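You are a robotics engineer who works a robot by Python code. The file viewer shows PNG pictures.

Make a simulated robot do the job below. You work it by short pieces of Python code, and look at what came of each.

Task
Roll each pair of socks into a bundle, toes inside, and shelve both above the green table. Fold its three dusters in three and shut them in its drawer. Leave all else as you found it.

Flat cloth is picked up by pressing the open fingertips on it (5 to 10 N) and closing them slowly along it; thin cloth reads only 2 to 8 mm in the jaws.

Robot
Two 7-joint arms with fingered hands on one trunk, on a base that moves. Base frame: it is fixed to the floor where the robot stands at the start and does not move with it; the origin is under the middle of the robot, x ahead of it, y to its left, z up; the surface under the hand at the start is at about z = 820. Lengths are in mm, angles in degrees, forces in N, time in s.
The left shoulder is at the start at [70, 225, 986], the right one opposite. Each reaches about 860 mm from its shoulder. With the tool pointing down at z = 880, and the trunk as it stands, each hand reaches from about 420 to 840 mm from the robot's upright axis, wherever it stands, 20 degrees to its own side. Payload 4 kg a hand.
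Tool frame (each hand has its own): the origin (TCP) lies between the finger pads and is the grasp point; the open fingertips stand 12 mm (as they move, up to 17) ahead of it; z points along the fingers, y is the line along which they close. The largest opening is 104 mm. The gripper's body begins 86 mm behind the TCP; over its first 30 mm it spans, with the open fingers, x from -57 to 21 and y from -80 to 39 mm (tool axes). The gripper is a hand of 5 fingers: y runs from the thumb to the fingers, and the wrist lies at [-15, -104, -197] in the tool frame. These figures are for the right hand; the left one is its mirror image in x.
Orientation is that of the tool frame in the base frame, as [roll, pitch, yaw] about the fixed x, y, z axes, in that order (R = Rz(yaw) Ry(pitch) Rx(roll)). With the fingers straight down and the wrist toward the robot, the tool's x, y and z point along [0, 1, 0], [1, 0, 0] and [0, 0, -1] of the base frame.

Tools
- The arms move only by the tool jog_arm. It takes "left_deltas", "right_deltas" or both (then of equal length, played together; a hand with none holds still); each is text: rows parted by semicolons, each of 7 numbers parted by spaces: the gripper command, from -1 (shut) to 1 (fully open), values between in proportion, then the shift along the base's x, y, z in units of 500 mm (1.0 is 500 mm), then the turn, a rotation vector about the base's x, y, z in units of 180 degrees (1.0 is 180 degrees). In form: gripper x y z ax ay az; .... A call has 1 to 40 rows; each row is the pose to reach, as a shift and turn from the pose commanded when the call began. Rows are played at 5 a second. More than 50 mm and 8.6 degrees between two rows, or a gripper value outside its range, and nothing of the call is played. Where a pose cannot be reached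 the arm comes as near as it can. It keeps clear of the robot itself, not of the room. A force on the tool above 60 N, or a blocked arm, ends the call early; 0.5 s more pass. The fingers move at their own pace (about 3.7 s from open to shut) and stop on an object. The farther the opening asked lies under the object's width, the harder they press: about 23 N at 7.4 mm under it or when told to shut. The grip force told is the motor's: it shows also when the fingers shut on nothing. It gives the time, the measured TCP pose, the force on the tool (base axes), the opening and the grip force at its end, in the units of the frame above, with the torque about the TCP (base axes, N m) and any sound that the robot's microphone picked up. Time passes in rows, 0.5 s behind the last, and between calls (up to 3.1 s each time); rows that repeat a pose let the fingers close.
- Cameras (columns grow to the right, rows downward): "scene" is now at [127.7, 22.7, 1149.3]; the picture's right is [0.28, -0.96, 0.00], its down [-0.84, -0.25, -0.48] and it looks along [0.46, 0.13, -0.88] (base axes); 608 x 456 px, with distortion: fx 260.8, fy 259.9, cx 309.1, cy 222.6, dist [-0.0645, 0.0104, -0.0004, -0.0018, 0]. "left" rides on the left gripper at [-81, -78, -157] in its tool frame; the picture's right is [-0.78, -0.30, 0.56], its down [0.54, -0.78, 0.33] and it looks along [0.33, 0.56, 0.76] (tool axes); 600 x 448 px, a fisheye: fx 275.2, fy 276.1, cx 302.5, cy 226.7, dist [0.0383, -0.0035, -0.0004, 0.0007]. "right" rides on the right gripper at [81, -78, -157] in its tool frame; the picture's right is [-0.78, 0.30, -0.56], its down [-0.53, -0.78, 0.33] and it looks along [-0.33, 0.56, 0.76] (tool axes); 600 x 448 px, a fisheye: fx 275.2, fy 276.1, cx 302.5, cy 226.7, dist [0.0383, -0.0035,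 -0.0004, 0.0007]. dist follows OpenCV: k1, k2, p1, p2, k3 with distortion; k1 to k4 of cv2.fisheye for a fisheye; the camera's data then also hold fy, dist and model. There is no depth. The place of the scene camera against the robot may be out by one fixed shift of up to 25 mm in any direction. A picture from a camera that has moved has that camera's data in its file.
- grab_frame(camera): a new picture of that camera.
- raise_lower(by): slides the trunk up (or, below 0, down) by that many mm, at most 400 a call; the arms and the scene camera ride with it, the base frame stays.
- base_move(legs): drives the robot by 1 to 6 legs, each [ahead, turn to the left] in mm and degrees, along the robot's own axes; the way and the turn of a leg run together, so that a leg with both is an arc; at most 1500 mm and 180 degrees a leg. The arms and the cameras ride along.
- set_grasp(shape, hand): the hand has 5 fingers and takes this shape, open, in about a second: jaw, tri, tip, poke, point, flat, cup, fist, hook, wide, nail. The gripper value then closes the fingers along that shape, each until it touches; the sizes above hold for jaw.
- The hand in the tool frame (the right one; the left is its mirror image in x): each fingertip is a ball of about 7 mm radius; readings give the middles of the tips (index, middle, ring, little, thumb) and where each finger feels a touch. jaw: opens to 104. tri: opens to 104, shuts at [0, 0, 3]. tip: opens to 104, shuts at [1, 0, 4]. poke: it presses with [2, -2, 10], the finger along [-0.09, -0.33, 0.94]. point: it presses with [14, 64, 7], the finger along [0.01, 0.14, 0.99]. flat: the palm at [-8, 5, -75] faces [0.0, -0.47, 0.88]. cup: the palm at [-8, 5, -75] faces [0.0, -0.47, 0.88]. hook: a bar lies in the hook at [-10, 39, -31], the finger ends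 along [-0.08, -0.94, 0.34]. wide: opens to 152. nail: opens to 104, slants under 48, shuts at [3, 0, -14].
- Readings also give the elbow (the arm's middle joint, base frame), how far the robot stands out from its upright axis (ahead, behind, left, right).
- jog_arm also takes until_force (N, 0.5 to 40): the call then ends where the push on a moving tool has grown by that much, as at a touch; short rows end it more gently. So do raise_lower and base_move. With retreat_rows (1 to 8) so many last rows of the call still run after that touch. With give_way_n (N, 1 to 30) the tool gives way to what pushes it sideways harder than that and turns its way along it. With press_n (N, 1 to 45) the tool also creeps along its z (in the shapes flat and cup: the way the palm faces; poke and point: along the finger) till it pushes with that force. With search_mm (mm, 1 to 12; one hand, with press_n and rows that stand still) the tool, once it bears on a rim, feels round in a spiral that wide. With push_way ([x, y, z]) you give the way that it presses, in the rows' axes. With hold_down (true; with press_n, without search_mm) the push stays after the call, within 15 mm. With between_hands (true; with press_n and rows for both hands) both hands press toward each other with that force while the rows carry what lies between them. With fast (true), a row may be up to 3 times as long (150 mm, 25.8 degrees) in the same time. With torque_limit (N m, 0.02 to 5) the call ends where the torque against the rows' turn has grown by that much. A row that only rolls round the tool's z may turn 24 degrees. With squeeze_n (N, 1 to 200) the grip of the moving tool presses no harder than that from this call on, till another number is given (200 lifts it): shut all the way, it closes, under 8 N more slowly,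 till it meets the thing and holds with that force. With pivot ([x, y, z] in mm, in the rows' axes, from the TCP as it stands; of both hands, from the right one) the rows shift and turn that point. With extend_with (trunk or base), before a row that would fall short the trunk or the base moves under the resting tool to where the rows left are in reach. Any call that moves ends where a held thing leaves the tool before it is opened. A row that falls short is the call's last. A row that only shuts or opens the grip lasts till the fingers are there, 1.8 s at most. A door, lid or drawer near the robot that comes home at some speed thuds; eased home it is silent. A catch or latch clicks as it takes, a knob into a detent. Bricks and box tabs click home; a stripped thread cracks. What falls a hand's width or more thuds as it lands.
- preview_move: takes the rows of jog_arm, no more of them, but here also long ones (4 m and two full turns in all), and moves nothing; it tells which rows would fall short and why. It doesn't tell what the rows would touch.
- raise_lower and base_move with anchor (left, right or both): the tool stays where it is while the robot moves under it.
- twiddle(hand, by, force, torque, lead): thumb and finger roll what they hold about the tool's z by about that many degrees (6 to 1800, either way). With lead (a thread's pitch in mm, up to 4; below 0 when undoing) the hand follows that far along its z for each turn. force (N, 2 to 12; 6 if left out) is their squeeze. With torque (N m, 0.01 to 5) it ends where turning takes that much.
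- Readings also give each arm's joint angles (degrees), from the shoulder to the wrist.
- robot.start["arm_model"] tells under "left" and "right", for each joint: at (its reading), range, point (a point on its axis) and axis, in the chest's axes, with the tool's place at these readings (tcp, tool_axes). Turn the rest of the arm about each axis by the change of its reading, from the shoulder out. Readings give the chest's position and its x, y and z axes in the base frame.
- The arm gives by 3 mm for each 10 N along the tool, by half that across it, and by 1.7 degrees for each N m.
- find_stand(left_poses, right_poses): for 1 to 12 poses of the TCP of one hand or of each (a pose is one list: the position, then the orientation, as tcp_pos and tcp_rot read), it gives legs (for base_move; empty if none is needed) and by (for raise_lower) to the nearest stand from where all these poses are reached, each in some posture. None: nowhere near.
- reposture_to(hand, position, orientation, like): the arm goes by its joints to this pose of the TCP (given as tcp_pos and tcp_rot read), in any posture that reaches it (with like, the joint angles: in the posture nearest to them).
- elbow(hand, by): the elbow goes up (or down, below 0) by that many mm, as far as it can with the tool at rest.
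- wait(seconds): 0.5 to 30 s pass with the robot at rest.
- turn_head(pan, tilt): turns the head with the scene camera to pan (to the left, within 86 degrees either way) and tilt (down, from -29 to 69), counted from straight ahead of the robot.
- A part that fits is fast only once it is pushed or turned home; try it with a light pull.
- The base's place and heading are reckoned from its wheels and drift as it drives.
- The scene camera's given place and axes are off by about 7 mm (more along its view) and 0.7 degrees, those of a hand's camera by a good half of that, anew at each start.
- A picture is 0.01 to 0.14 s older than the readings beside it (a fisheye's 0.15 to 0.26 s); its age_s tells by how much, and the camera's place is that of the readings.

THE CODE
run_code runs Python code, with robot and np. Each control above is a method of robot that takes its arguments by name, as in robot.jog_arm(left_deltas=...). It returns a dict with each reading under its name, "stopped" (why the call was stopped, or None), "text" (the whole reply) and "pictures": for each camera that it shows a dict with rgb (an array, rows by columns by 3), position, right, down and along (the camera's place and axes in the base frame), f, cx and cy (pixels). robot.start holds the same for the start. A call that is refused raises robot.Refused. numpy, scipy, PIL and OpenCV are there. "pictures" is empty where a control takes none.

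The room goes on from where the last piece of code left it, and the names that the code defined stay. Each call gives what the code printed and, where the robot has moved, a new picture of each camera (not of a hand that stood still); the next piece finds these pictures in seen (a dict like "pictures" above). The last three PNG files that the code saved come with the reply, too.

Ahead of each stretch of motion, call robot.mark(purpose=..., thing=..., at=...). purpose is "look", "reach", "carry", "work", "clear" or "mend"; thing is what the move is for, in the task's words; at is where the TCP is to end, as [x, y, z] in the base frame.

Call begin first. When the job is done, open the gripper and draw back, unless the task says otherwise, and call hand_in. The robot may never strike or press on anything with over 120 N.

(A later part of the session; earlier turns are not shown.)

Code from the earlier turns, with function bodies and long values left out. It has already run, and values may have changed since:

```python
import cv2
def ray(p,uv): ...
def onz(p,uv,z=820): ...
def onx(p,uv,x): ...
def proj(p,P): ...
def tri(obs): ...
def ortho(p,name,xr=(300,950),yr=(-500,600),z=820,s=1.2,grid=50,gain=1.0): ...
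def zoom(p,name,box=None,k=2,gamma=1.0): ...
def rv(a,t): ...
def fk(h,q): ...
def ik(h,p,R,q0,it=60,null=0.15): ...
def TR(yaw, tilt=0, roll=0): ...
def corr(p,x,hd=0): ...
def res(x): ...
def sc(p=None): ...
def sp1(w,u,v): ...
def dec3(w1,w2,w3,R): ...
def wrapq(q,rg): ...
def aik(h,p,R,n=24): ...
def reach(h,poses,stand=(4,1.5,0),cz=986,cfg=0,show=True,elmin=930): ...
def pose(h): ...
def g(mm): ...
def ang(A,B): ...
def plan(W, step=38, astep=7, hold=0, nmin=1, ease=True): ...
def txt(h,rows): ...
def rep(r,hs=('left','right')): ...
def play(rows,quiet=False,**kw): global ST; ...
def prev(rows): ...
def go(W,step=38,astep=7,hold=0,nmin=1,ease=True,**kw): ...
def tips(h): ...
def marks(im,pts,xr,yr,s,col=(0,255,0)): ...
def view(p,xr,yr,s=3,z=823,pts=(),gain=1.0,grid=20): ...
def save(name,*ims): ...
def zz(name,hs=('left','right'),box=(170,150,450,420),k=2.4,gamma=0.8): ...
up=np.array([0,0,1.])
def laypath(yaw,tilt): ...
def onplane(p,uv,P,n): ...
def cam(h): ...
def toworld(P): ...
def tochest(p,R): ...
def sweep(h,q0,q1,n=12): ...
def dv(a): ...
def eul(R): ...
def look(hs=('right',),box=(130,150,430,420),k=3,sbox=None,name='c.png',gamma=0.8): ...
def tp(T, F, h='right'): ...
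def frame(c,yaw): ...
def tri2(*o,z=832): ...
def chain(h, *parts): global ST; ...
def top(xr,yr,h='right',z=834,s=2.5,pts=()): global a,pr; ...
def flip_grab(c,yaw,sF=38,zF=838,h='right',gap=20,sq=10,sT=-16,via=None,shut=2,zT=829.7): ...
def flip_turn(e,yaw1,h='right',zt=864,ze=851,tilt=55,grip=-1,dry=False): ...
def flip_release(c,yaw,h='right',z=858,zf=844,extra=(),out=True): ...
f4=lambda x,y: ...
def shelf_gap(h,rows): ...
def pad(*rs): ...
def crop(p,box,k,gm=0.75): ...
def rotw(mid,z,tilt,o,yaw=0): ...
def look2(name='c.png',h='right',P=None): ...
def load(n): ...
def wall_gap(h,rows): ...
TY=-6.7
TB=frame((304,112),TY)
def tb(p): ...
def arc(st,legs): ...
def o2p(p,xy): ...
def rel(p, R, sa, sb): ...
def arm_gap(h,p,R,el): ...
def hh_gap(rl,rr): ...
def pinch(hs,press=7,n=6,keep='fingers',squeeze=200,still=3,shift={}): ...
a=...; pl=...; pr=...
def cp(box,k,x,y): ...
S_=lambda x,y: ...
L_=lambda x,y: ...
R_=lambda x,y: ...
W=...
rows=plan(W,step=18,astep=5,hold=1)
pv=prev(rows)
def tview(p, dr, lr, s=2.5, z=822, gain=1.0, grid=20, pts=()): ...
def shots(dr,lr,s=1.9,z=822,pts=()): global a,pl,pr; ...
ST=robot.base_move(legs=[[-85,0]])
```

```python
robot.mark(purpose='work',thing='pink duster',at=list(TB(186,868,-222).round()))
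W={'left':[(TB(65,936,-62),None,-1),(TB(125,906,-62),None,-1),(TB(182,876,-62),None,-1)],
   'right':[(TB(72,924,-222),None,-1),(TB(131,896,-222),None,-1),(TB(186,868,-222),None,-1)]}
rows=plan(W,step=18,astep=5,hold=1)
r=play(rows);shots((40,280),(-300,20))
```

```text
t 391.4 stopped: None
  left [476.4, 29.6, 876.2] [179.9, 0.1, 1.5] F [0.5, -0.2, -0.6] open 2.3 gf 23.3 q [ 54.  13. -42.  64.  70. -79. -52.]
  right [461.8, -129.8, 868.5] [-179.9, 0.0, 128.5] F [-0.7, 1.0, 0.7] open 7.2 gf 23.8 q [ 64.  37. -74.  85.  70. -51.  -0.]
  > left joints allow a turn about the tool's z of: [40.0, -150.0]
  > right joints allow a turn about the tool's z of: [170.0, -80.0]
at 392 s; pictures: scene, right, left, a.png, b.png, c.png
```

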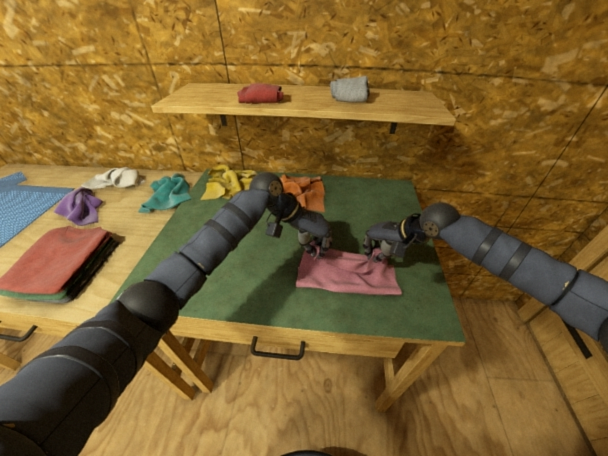

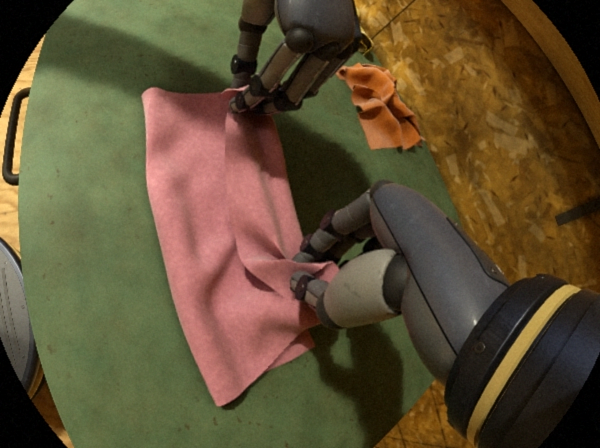

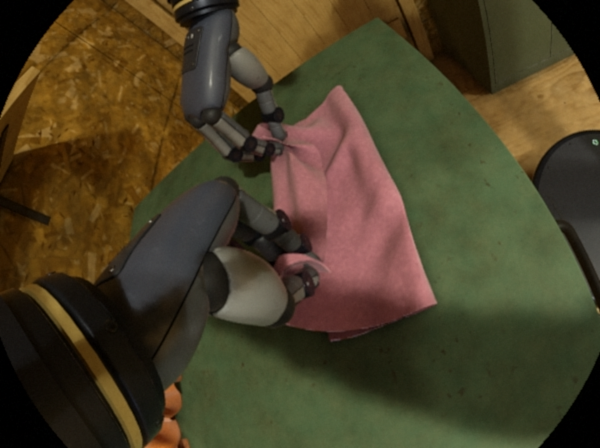

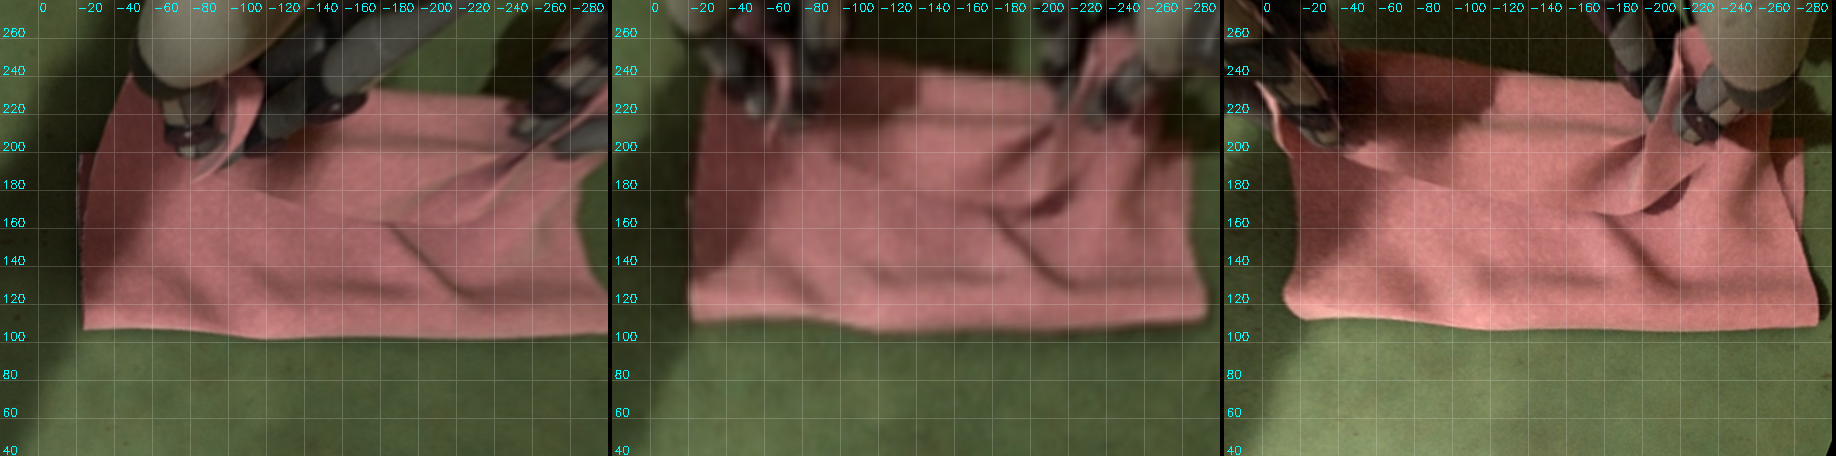

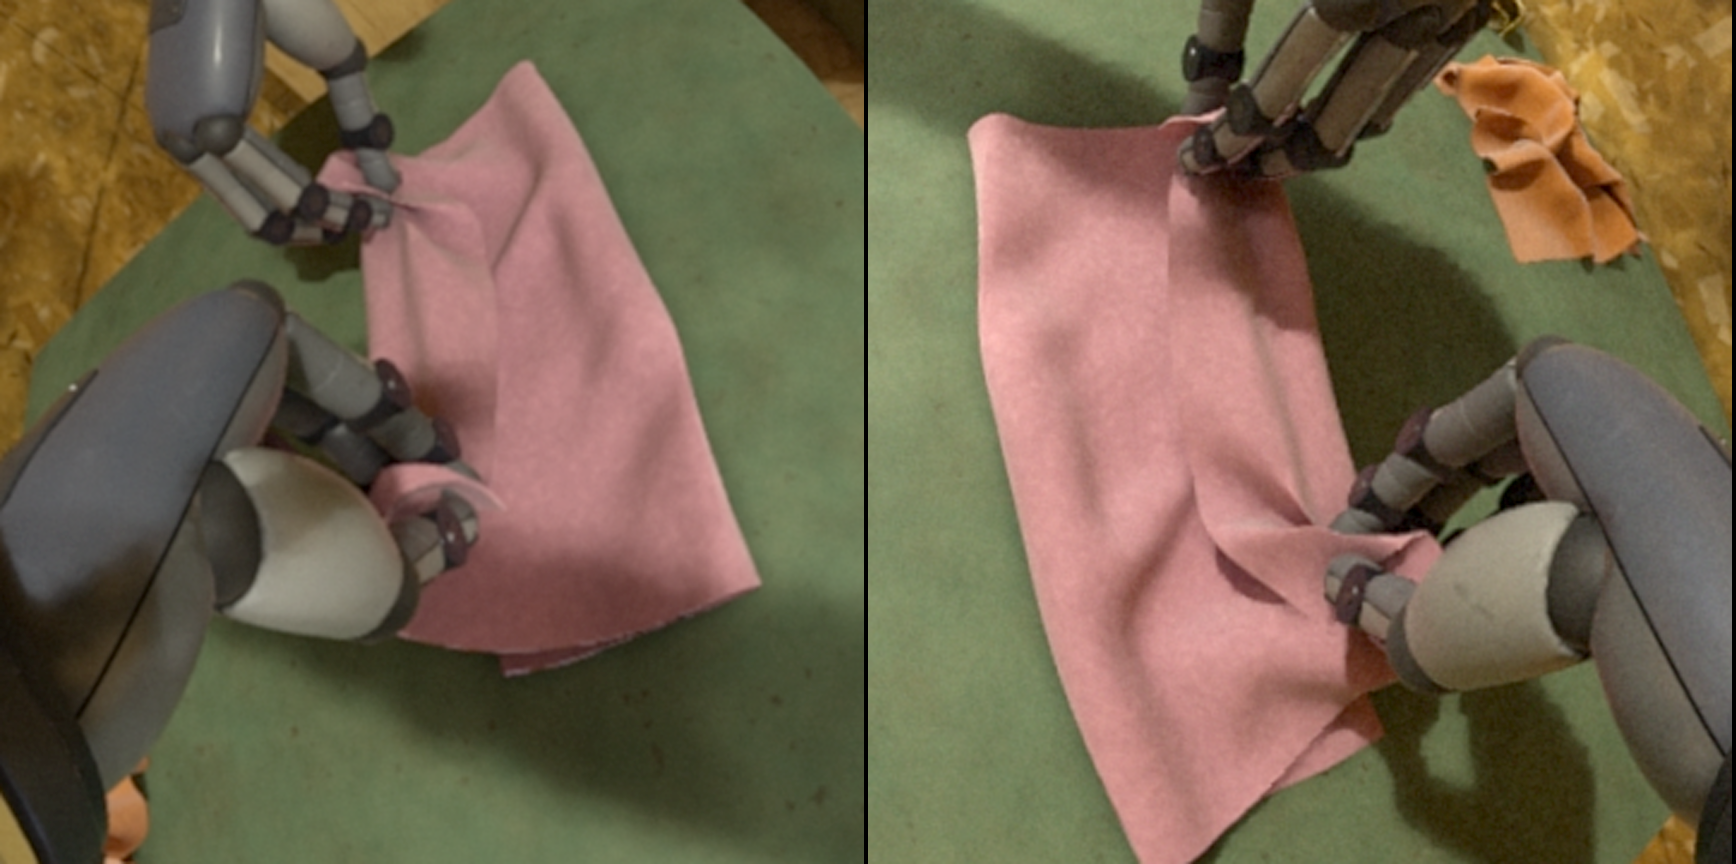

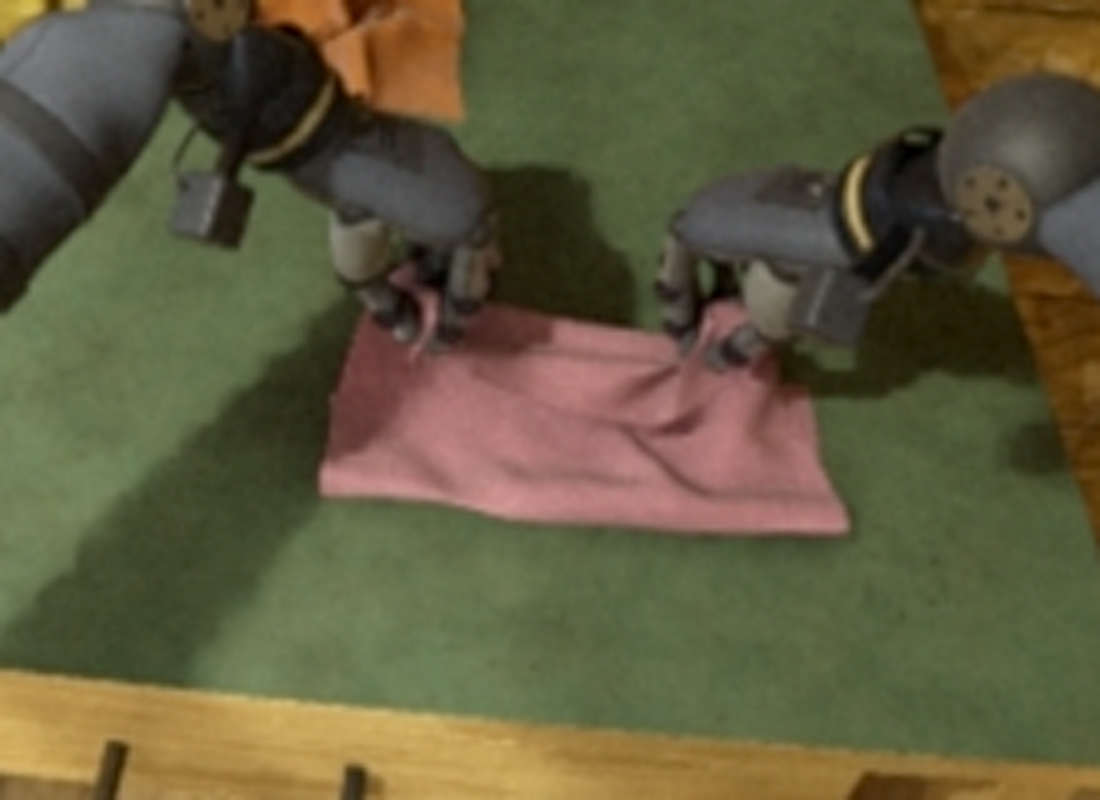

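```python
robot.mark(purpose='work',thing='pink duster',at=list(TB(150,848,-222).round()))
rl=chain('left',([(TB(200,880,-62),None,-1)],dict(step=10,ease=False)),([(TB(168,872,-61),None,-1),(TB(128,850,-60),None,-1)],dict(step=14,nmin=8,hold=1)))
rr=chain('right',([(TB(205,872,-222),None,-1)],dict(step=10,ease=False)),([(TB(180,866,-222),None,-1),(TB(150,848,-222),None,-1)],dict(step=14,nmin=8,hold=1)))
rl,rr=pad(rl,rr);print(len(rl))
r=play({'left':rl,'right':rr});shots((60,260),(-310,10))
```

```text
12
t 394.3 stopped: None
  left [423.8, 37.1, 850.0] [179.8, 0.0, 1.5] F [0.7, -0.6, -1.1] open 2.3 gf 23.0 q [ 45.  18. -42.  79.  67. -78. -46.]
  right [427.0, -126.6, 848.2] [-180.0, 0.1, 128.4] F [1.2, 0.4, 0.8] open 7.2 gf 22.9 q [ 60.  41. -74.  92.  64. -49.   5.]
  > left joints allow a turn about the tool's z of: [90.0, -140.0]
  > right joints allow a turn about the tool's z of: [180.0, -120.0]
at 394 s; pictures: scene, right, left, a.png, b.png, c.png
```

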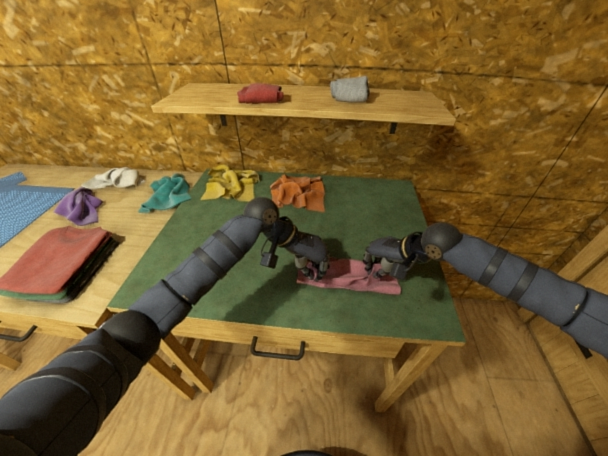

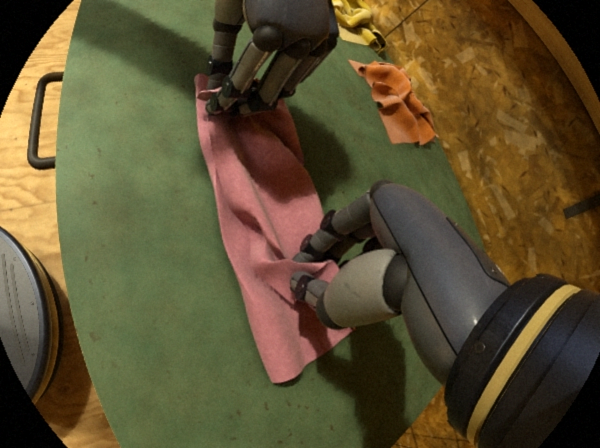

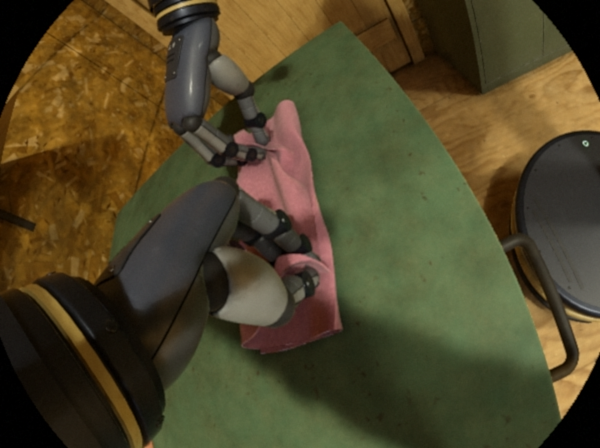

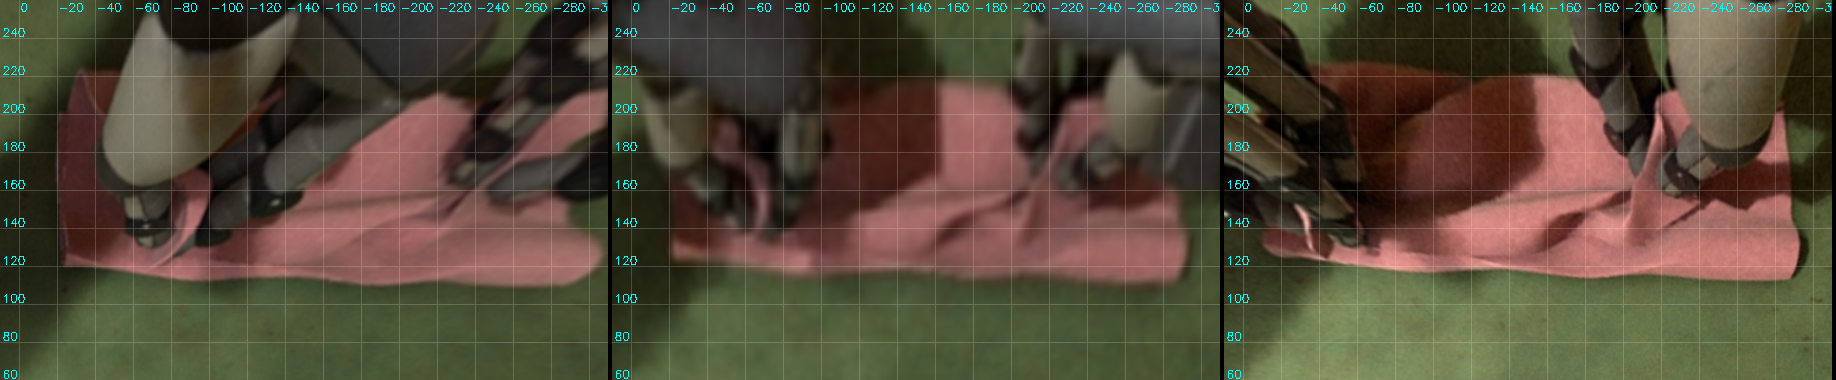

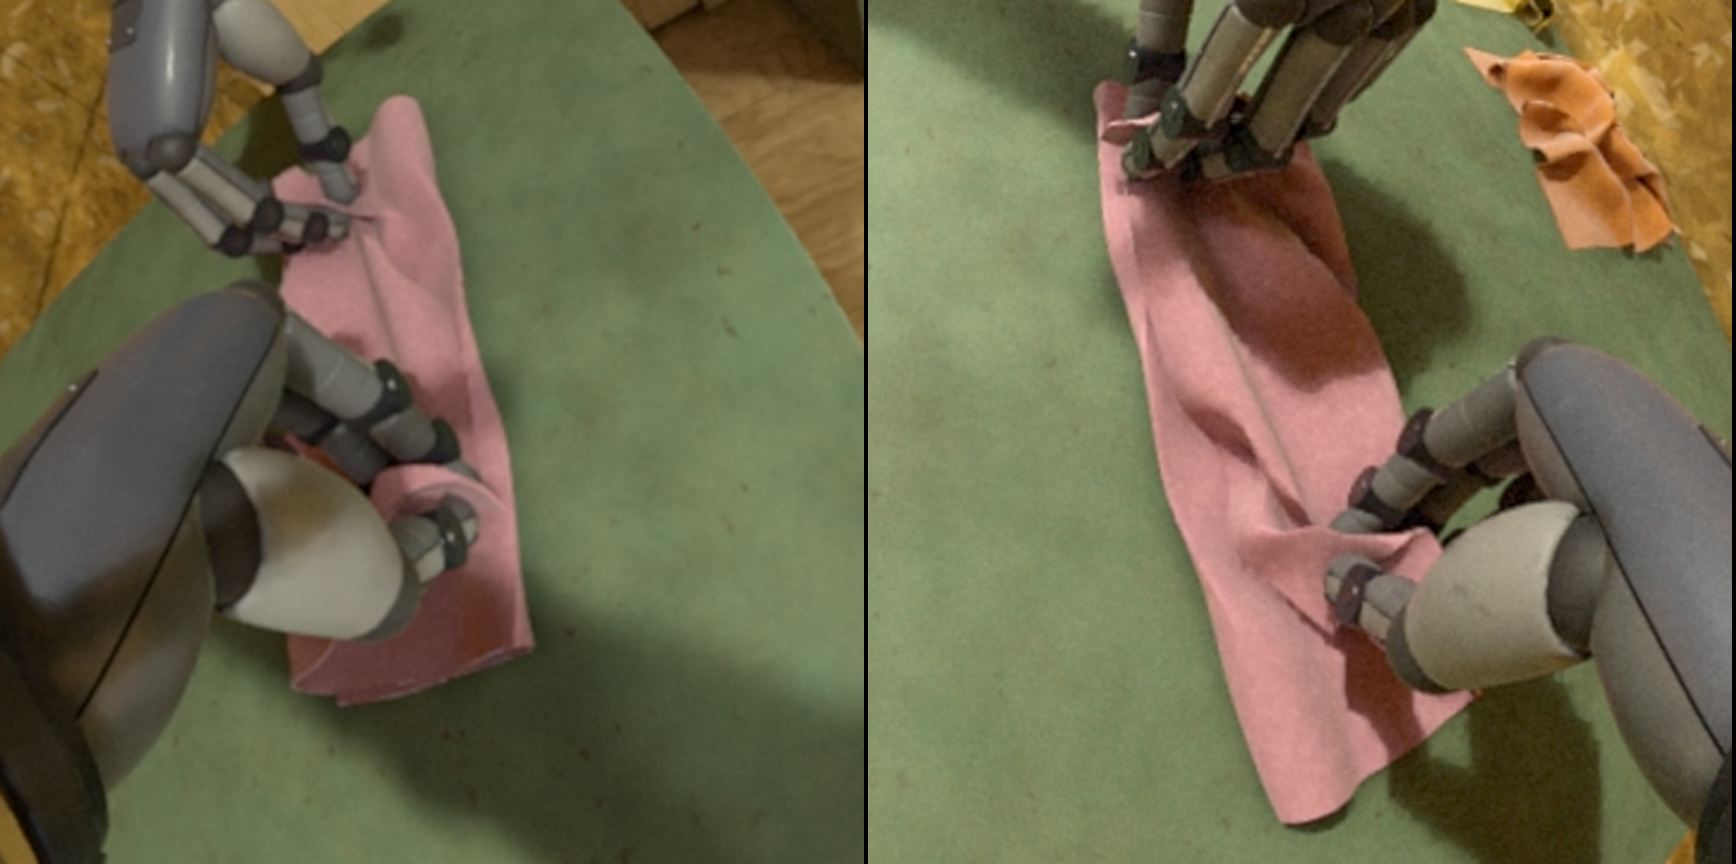

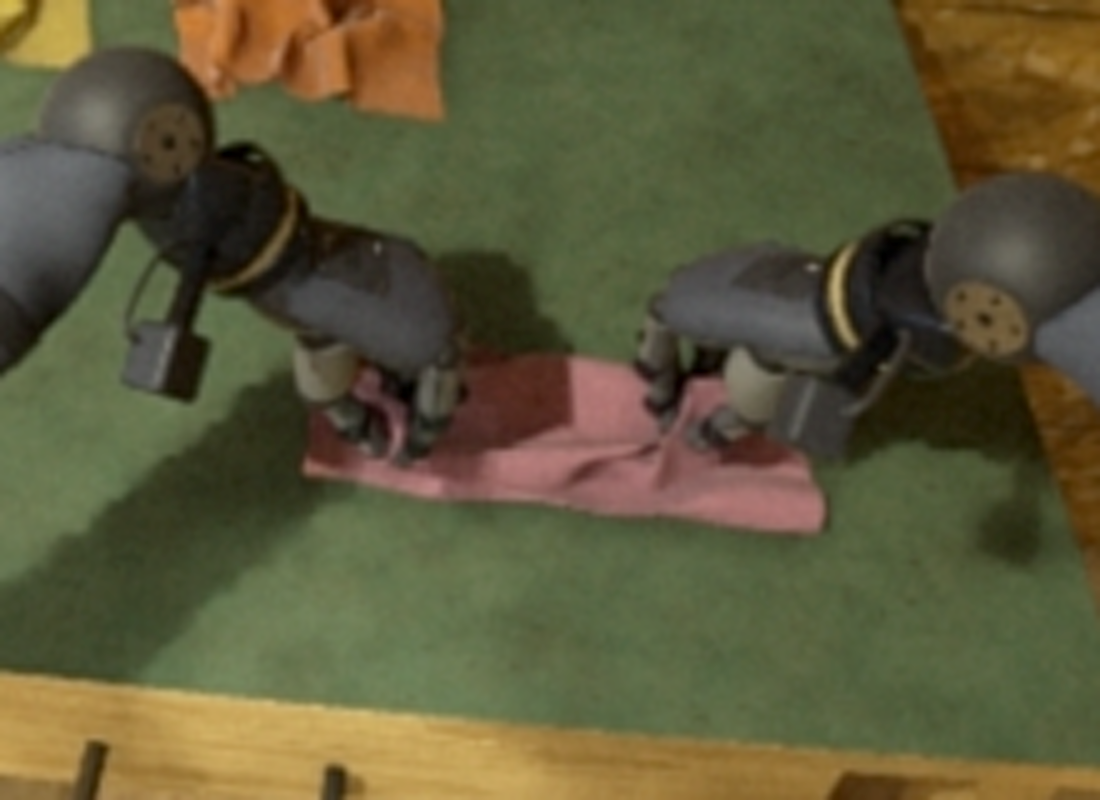

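```python
robot.mark(purpose='clear',thing='pink duster',at=list(TB(125,895,-262).round()))
def release(h,o=50,out=14,lift=45,pre=(0,0,0),n=7):
    p,R=pose(h);d=-R[:,1].copy();d[2]=0;d/=np.linalg.norm(d);p=p+np.array(pre,float)
    return chain(h,([(p+d*o/2,R,g(o))],dict(nmin=n,ease=False)),([(p+d*(o/2+out*0.7)+up*lift*0.25,R,g(o)),(p+d*(o/2+out)+up*lift,R,g(o))],dict(step=14,nmin=4)))
rl=release('left',44,18,pre=-6*dv(TY));rr=release('right',50,14)
rl,rr=pad(rl,rr)
r=play({'left':rl,'right':rr});shots((60,260),(-310,10))
```

```text
t 397.4 stopped: None
  left [417.0, 77.8, 895.8] [179.9, 0.0, 1.5] F [-0.4, 1.6, 0.7] open 42.9 gf 0.0 q [ 46.  24. -39.  87.  72. -83. -43.]
  right [396.6, -150.6, 893.4] [-180.0, 0.1, 128.4] F [-0.1, -0.8, -1.9] open 49.4 gf 0.0 q [ 62.  49. -73. 102.  67. -53.   7.]
  > left joints allow a turn about the tool's z of: [130.0, -120.0]
  > right joints allow a turn about the tool's z of: [160.0, -170.0]
at 397 s; pictures: scene, right, left, a.png, b.png, c.png
```

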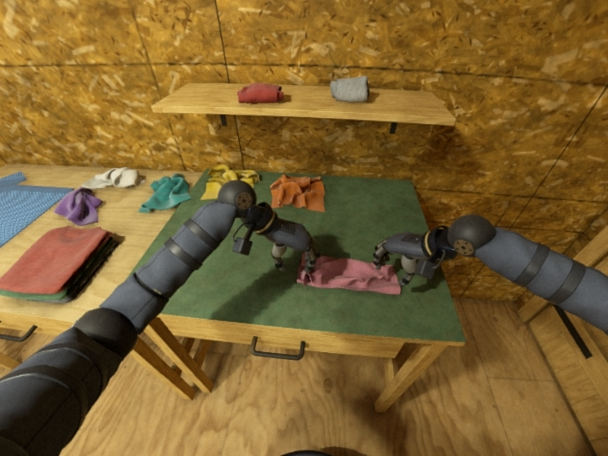

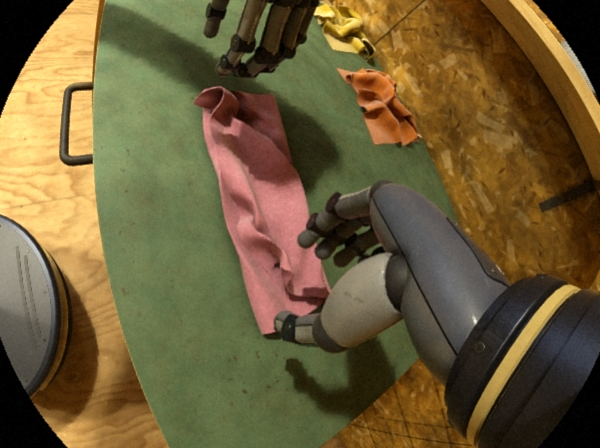

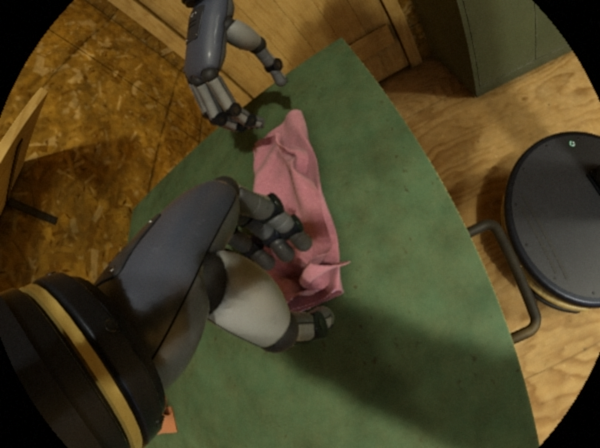

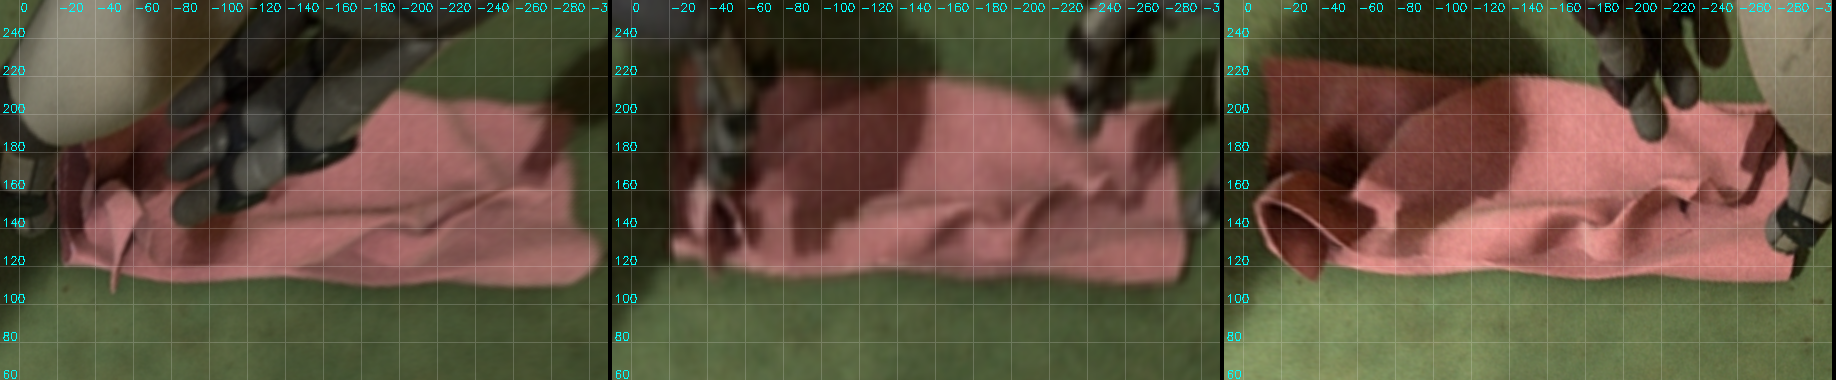

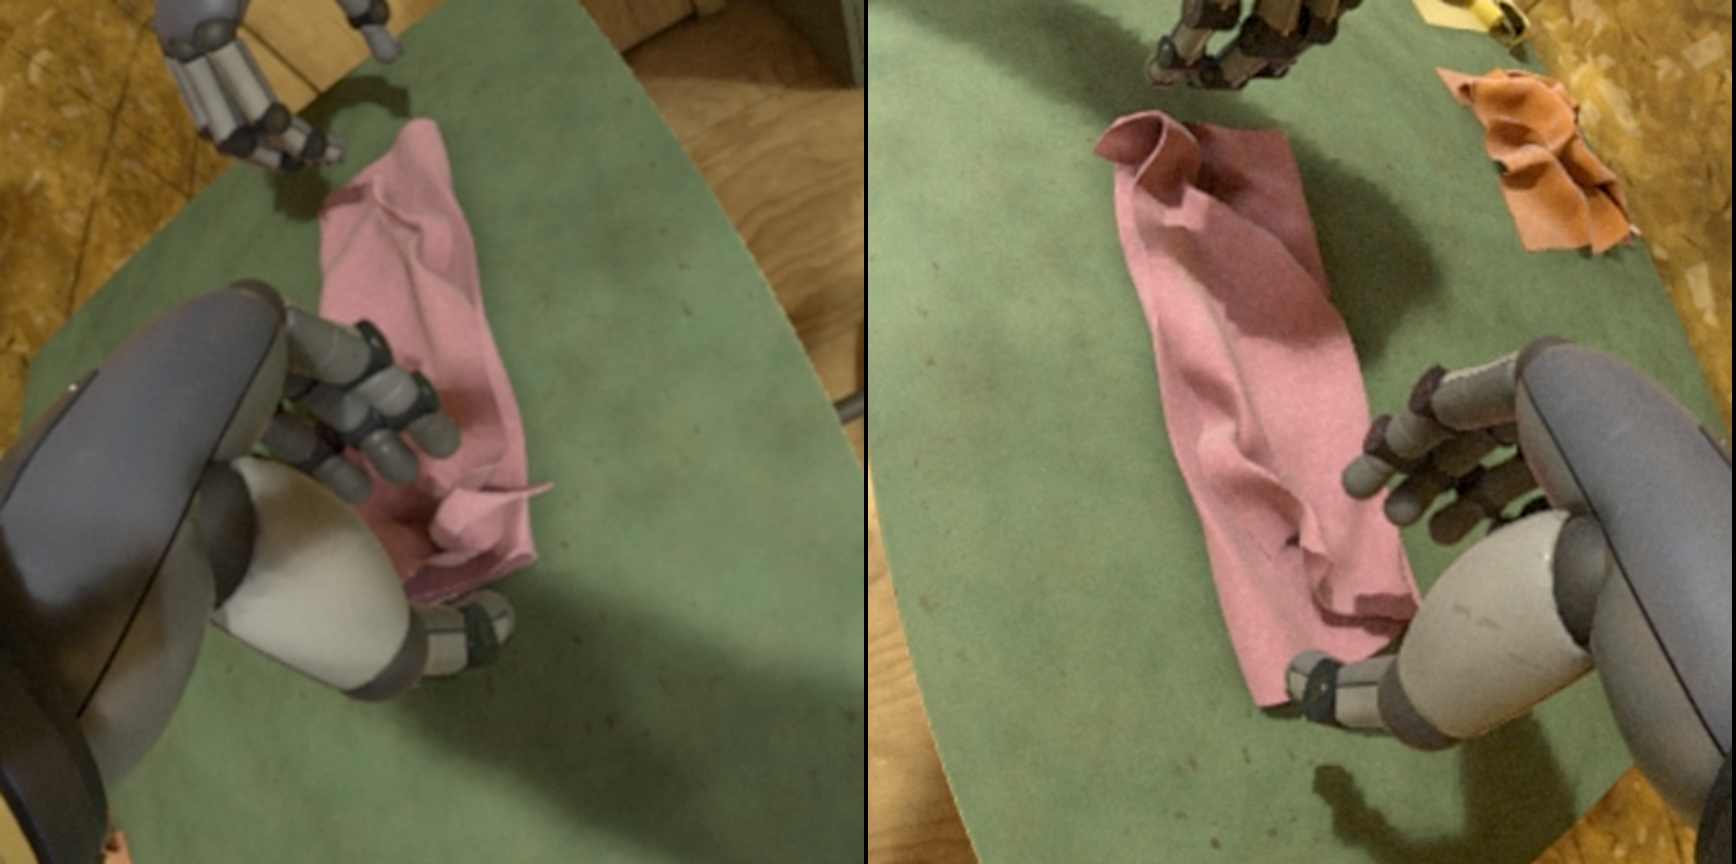

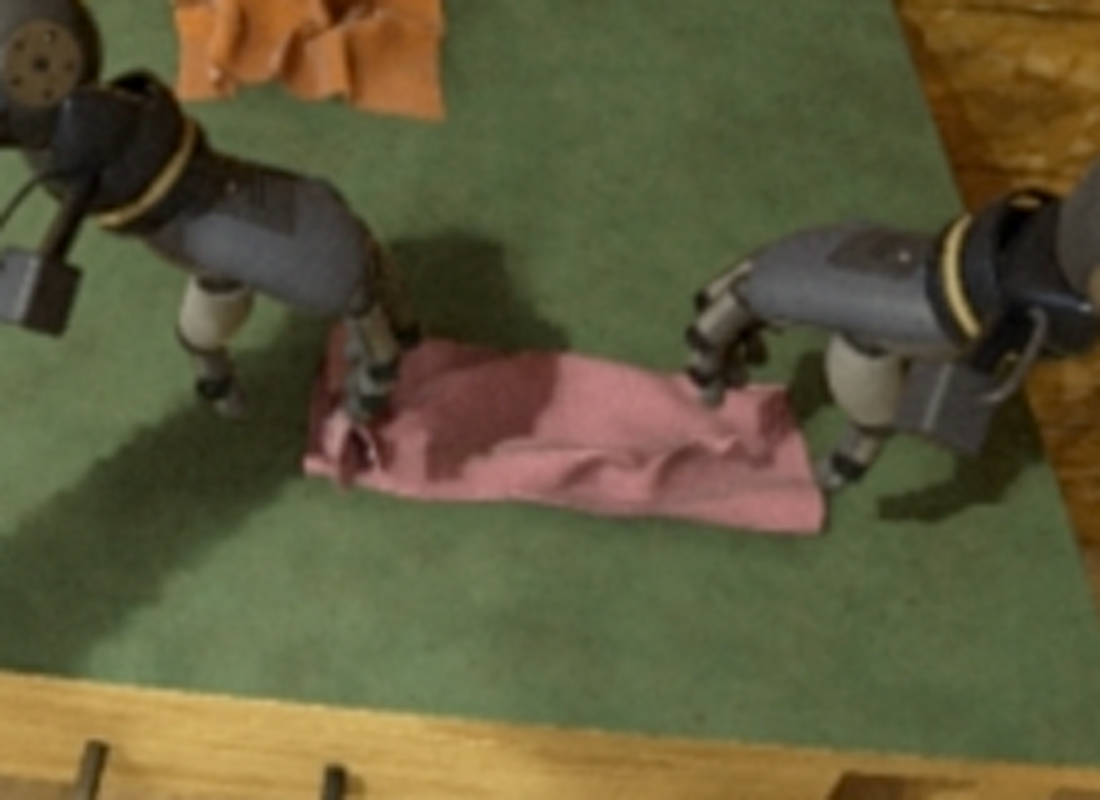

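```python
save('a.png',crop(pr,(235,225,345,340),8,),crop(pl,(235,100,335,200),8))
save('b.png',crop(pr,(180,70,290,160),8),crop(pl,(255,235,365,325),8))
save('c.png',tview(pr,(90,240),(-300,-140),5,z=836,gain=1.2),tview(pl,(90,240),(-320,-160),5,z=836,gain=1.1))
```

```text
at 397 s; pictures: a.png, b.png, c.png
```

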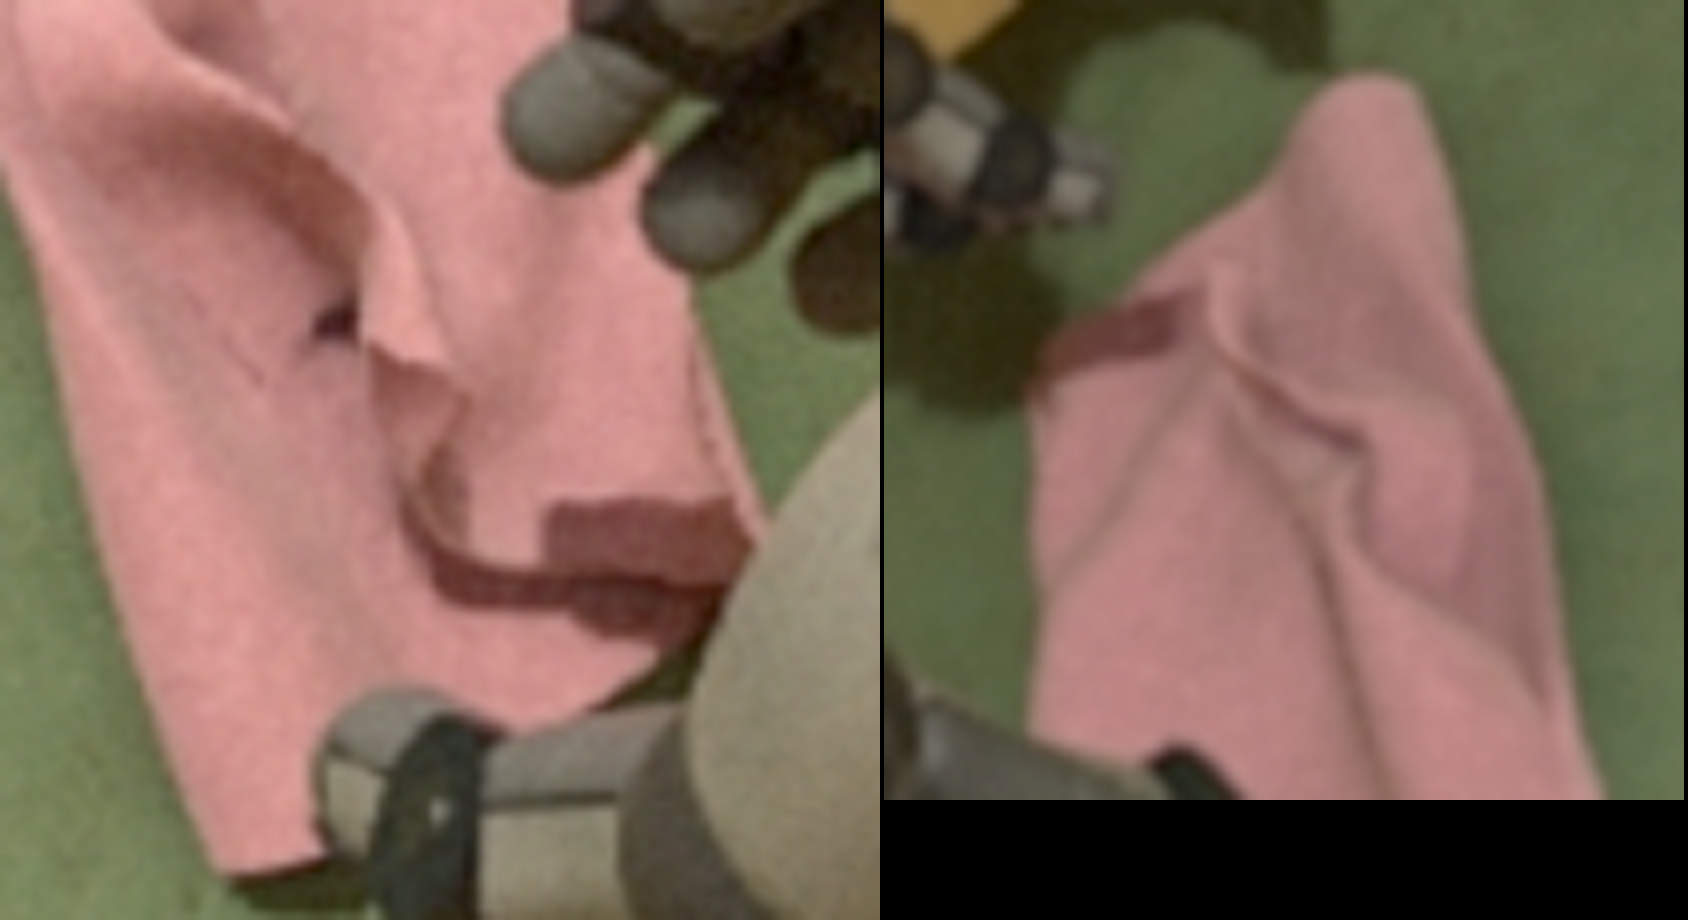

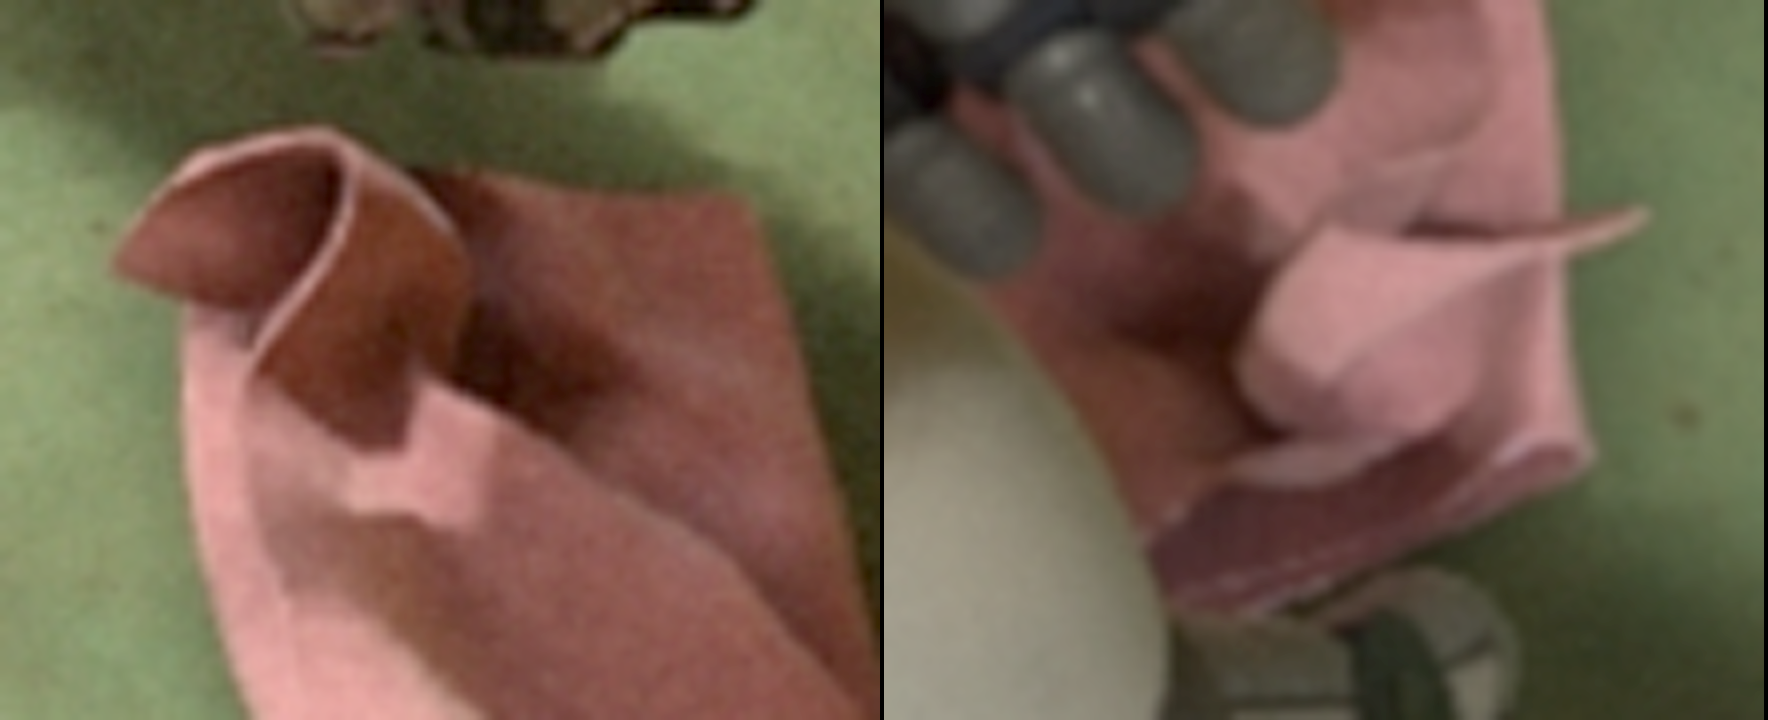

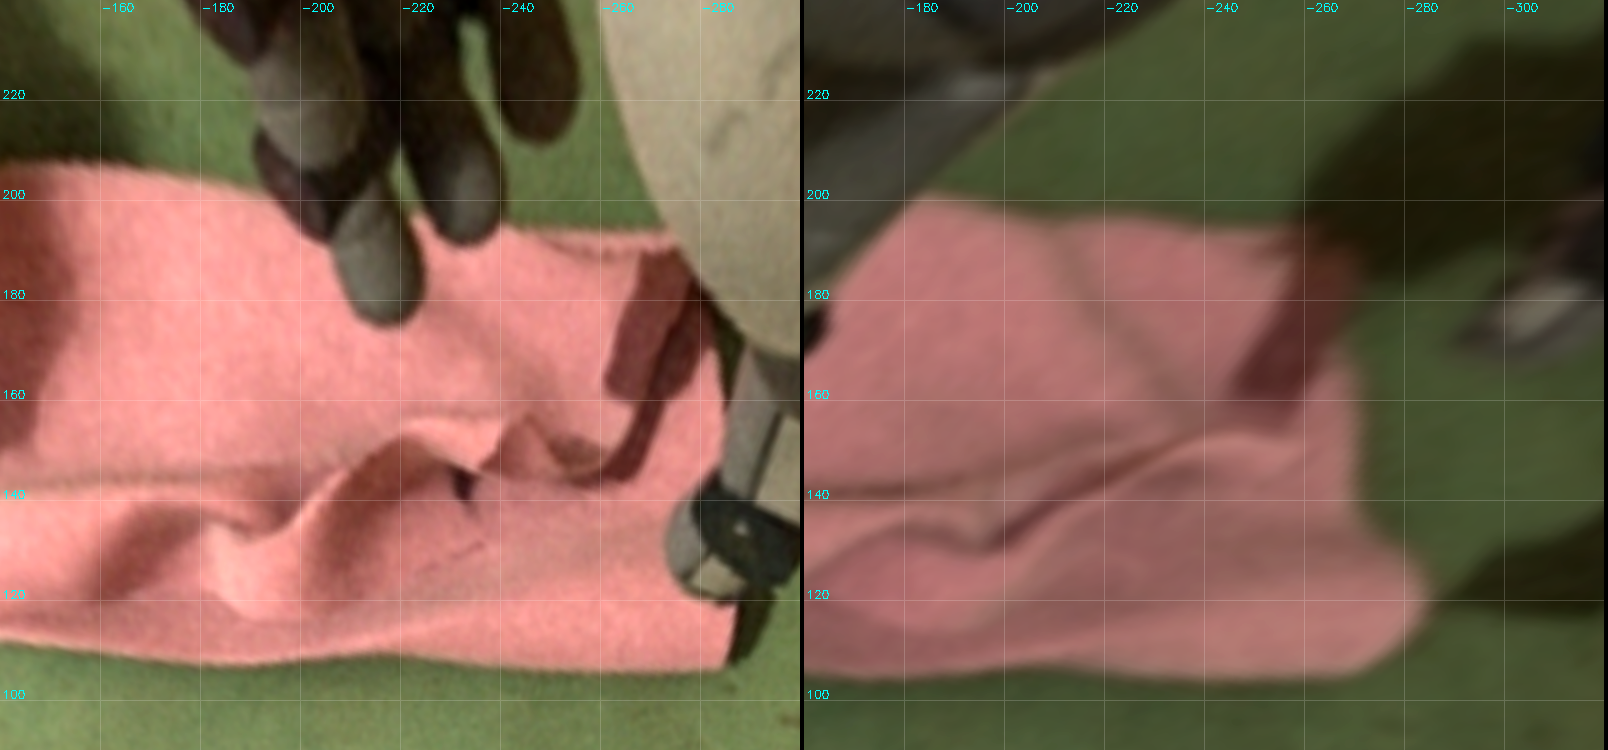

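```python
R_=lambda x,y:(pr,cp((180,70),8,x,y));L_=lambda x,y:(pl,cp((255,235),8,x-884,y))
for nm,o in [('tip',[R_(113,270),L_(1648,212)]),('top',[R_(335,135),L_(1325,228)]),('base',[R_(250,370),L_(1440,178)]),('back',[R_(462,260),L_(1240,365)]),('edge2',[R_(190,165),L_(1500,250)])]:
    X,e=tri(o);print(nm,round(X[2]),tb(X),e)
R_=lambda x,y:(pr,cp((235,225),8,x,y));L_=lambda x,y:(pl,cp((235,100),8,x-884,y))
for nm,o in [('r1',[R_(465,400),L_(1215,320)]),('r2',[R_(390,215),L_(1360,435)]),('r3',[R_(160,35),L_(1340,555)]),('tip',[R_(265,385),L_(1400,330)])]:
    X,e=tri(o);print(nm,round(X[2]),tb(X),e)
zoom(a,'c.png',(288,245,328,295),18,0.7)
save('a.png',tview(pr,(90,240),(-110,10),5,z=836,gain=1.4),tview(pl,(90,240),(-110,10),5,z=836,gain=1.3))
```

```text
tip 831 [105.6 -46.3] [2.8, 2.8]
top 860 [129.1 -47. ] [0.8, 0.8]
base 829 [126.9 -61. ] [0.9, 0.9]
back 836 [157.8 -46. ] [1.3, 1.3]
edge2 847 [114.7 -41.7] [0.4, 0.4]
r1 837 [ 153.8 -245.5] [1.7, 1.7]
r2 825 [ 148.4 -220.3] [11.5, 11.5]
r3 823 [ 143. -192.] [2.1, 2.1]
tip 823 [ 132.  -235.8] [6.1, 6.1]
at 397 s; pictures: c.png, a.png
```

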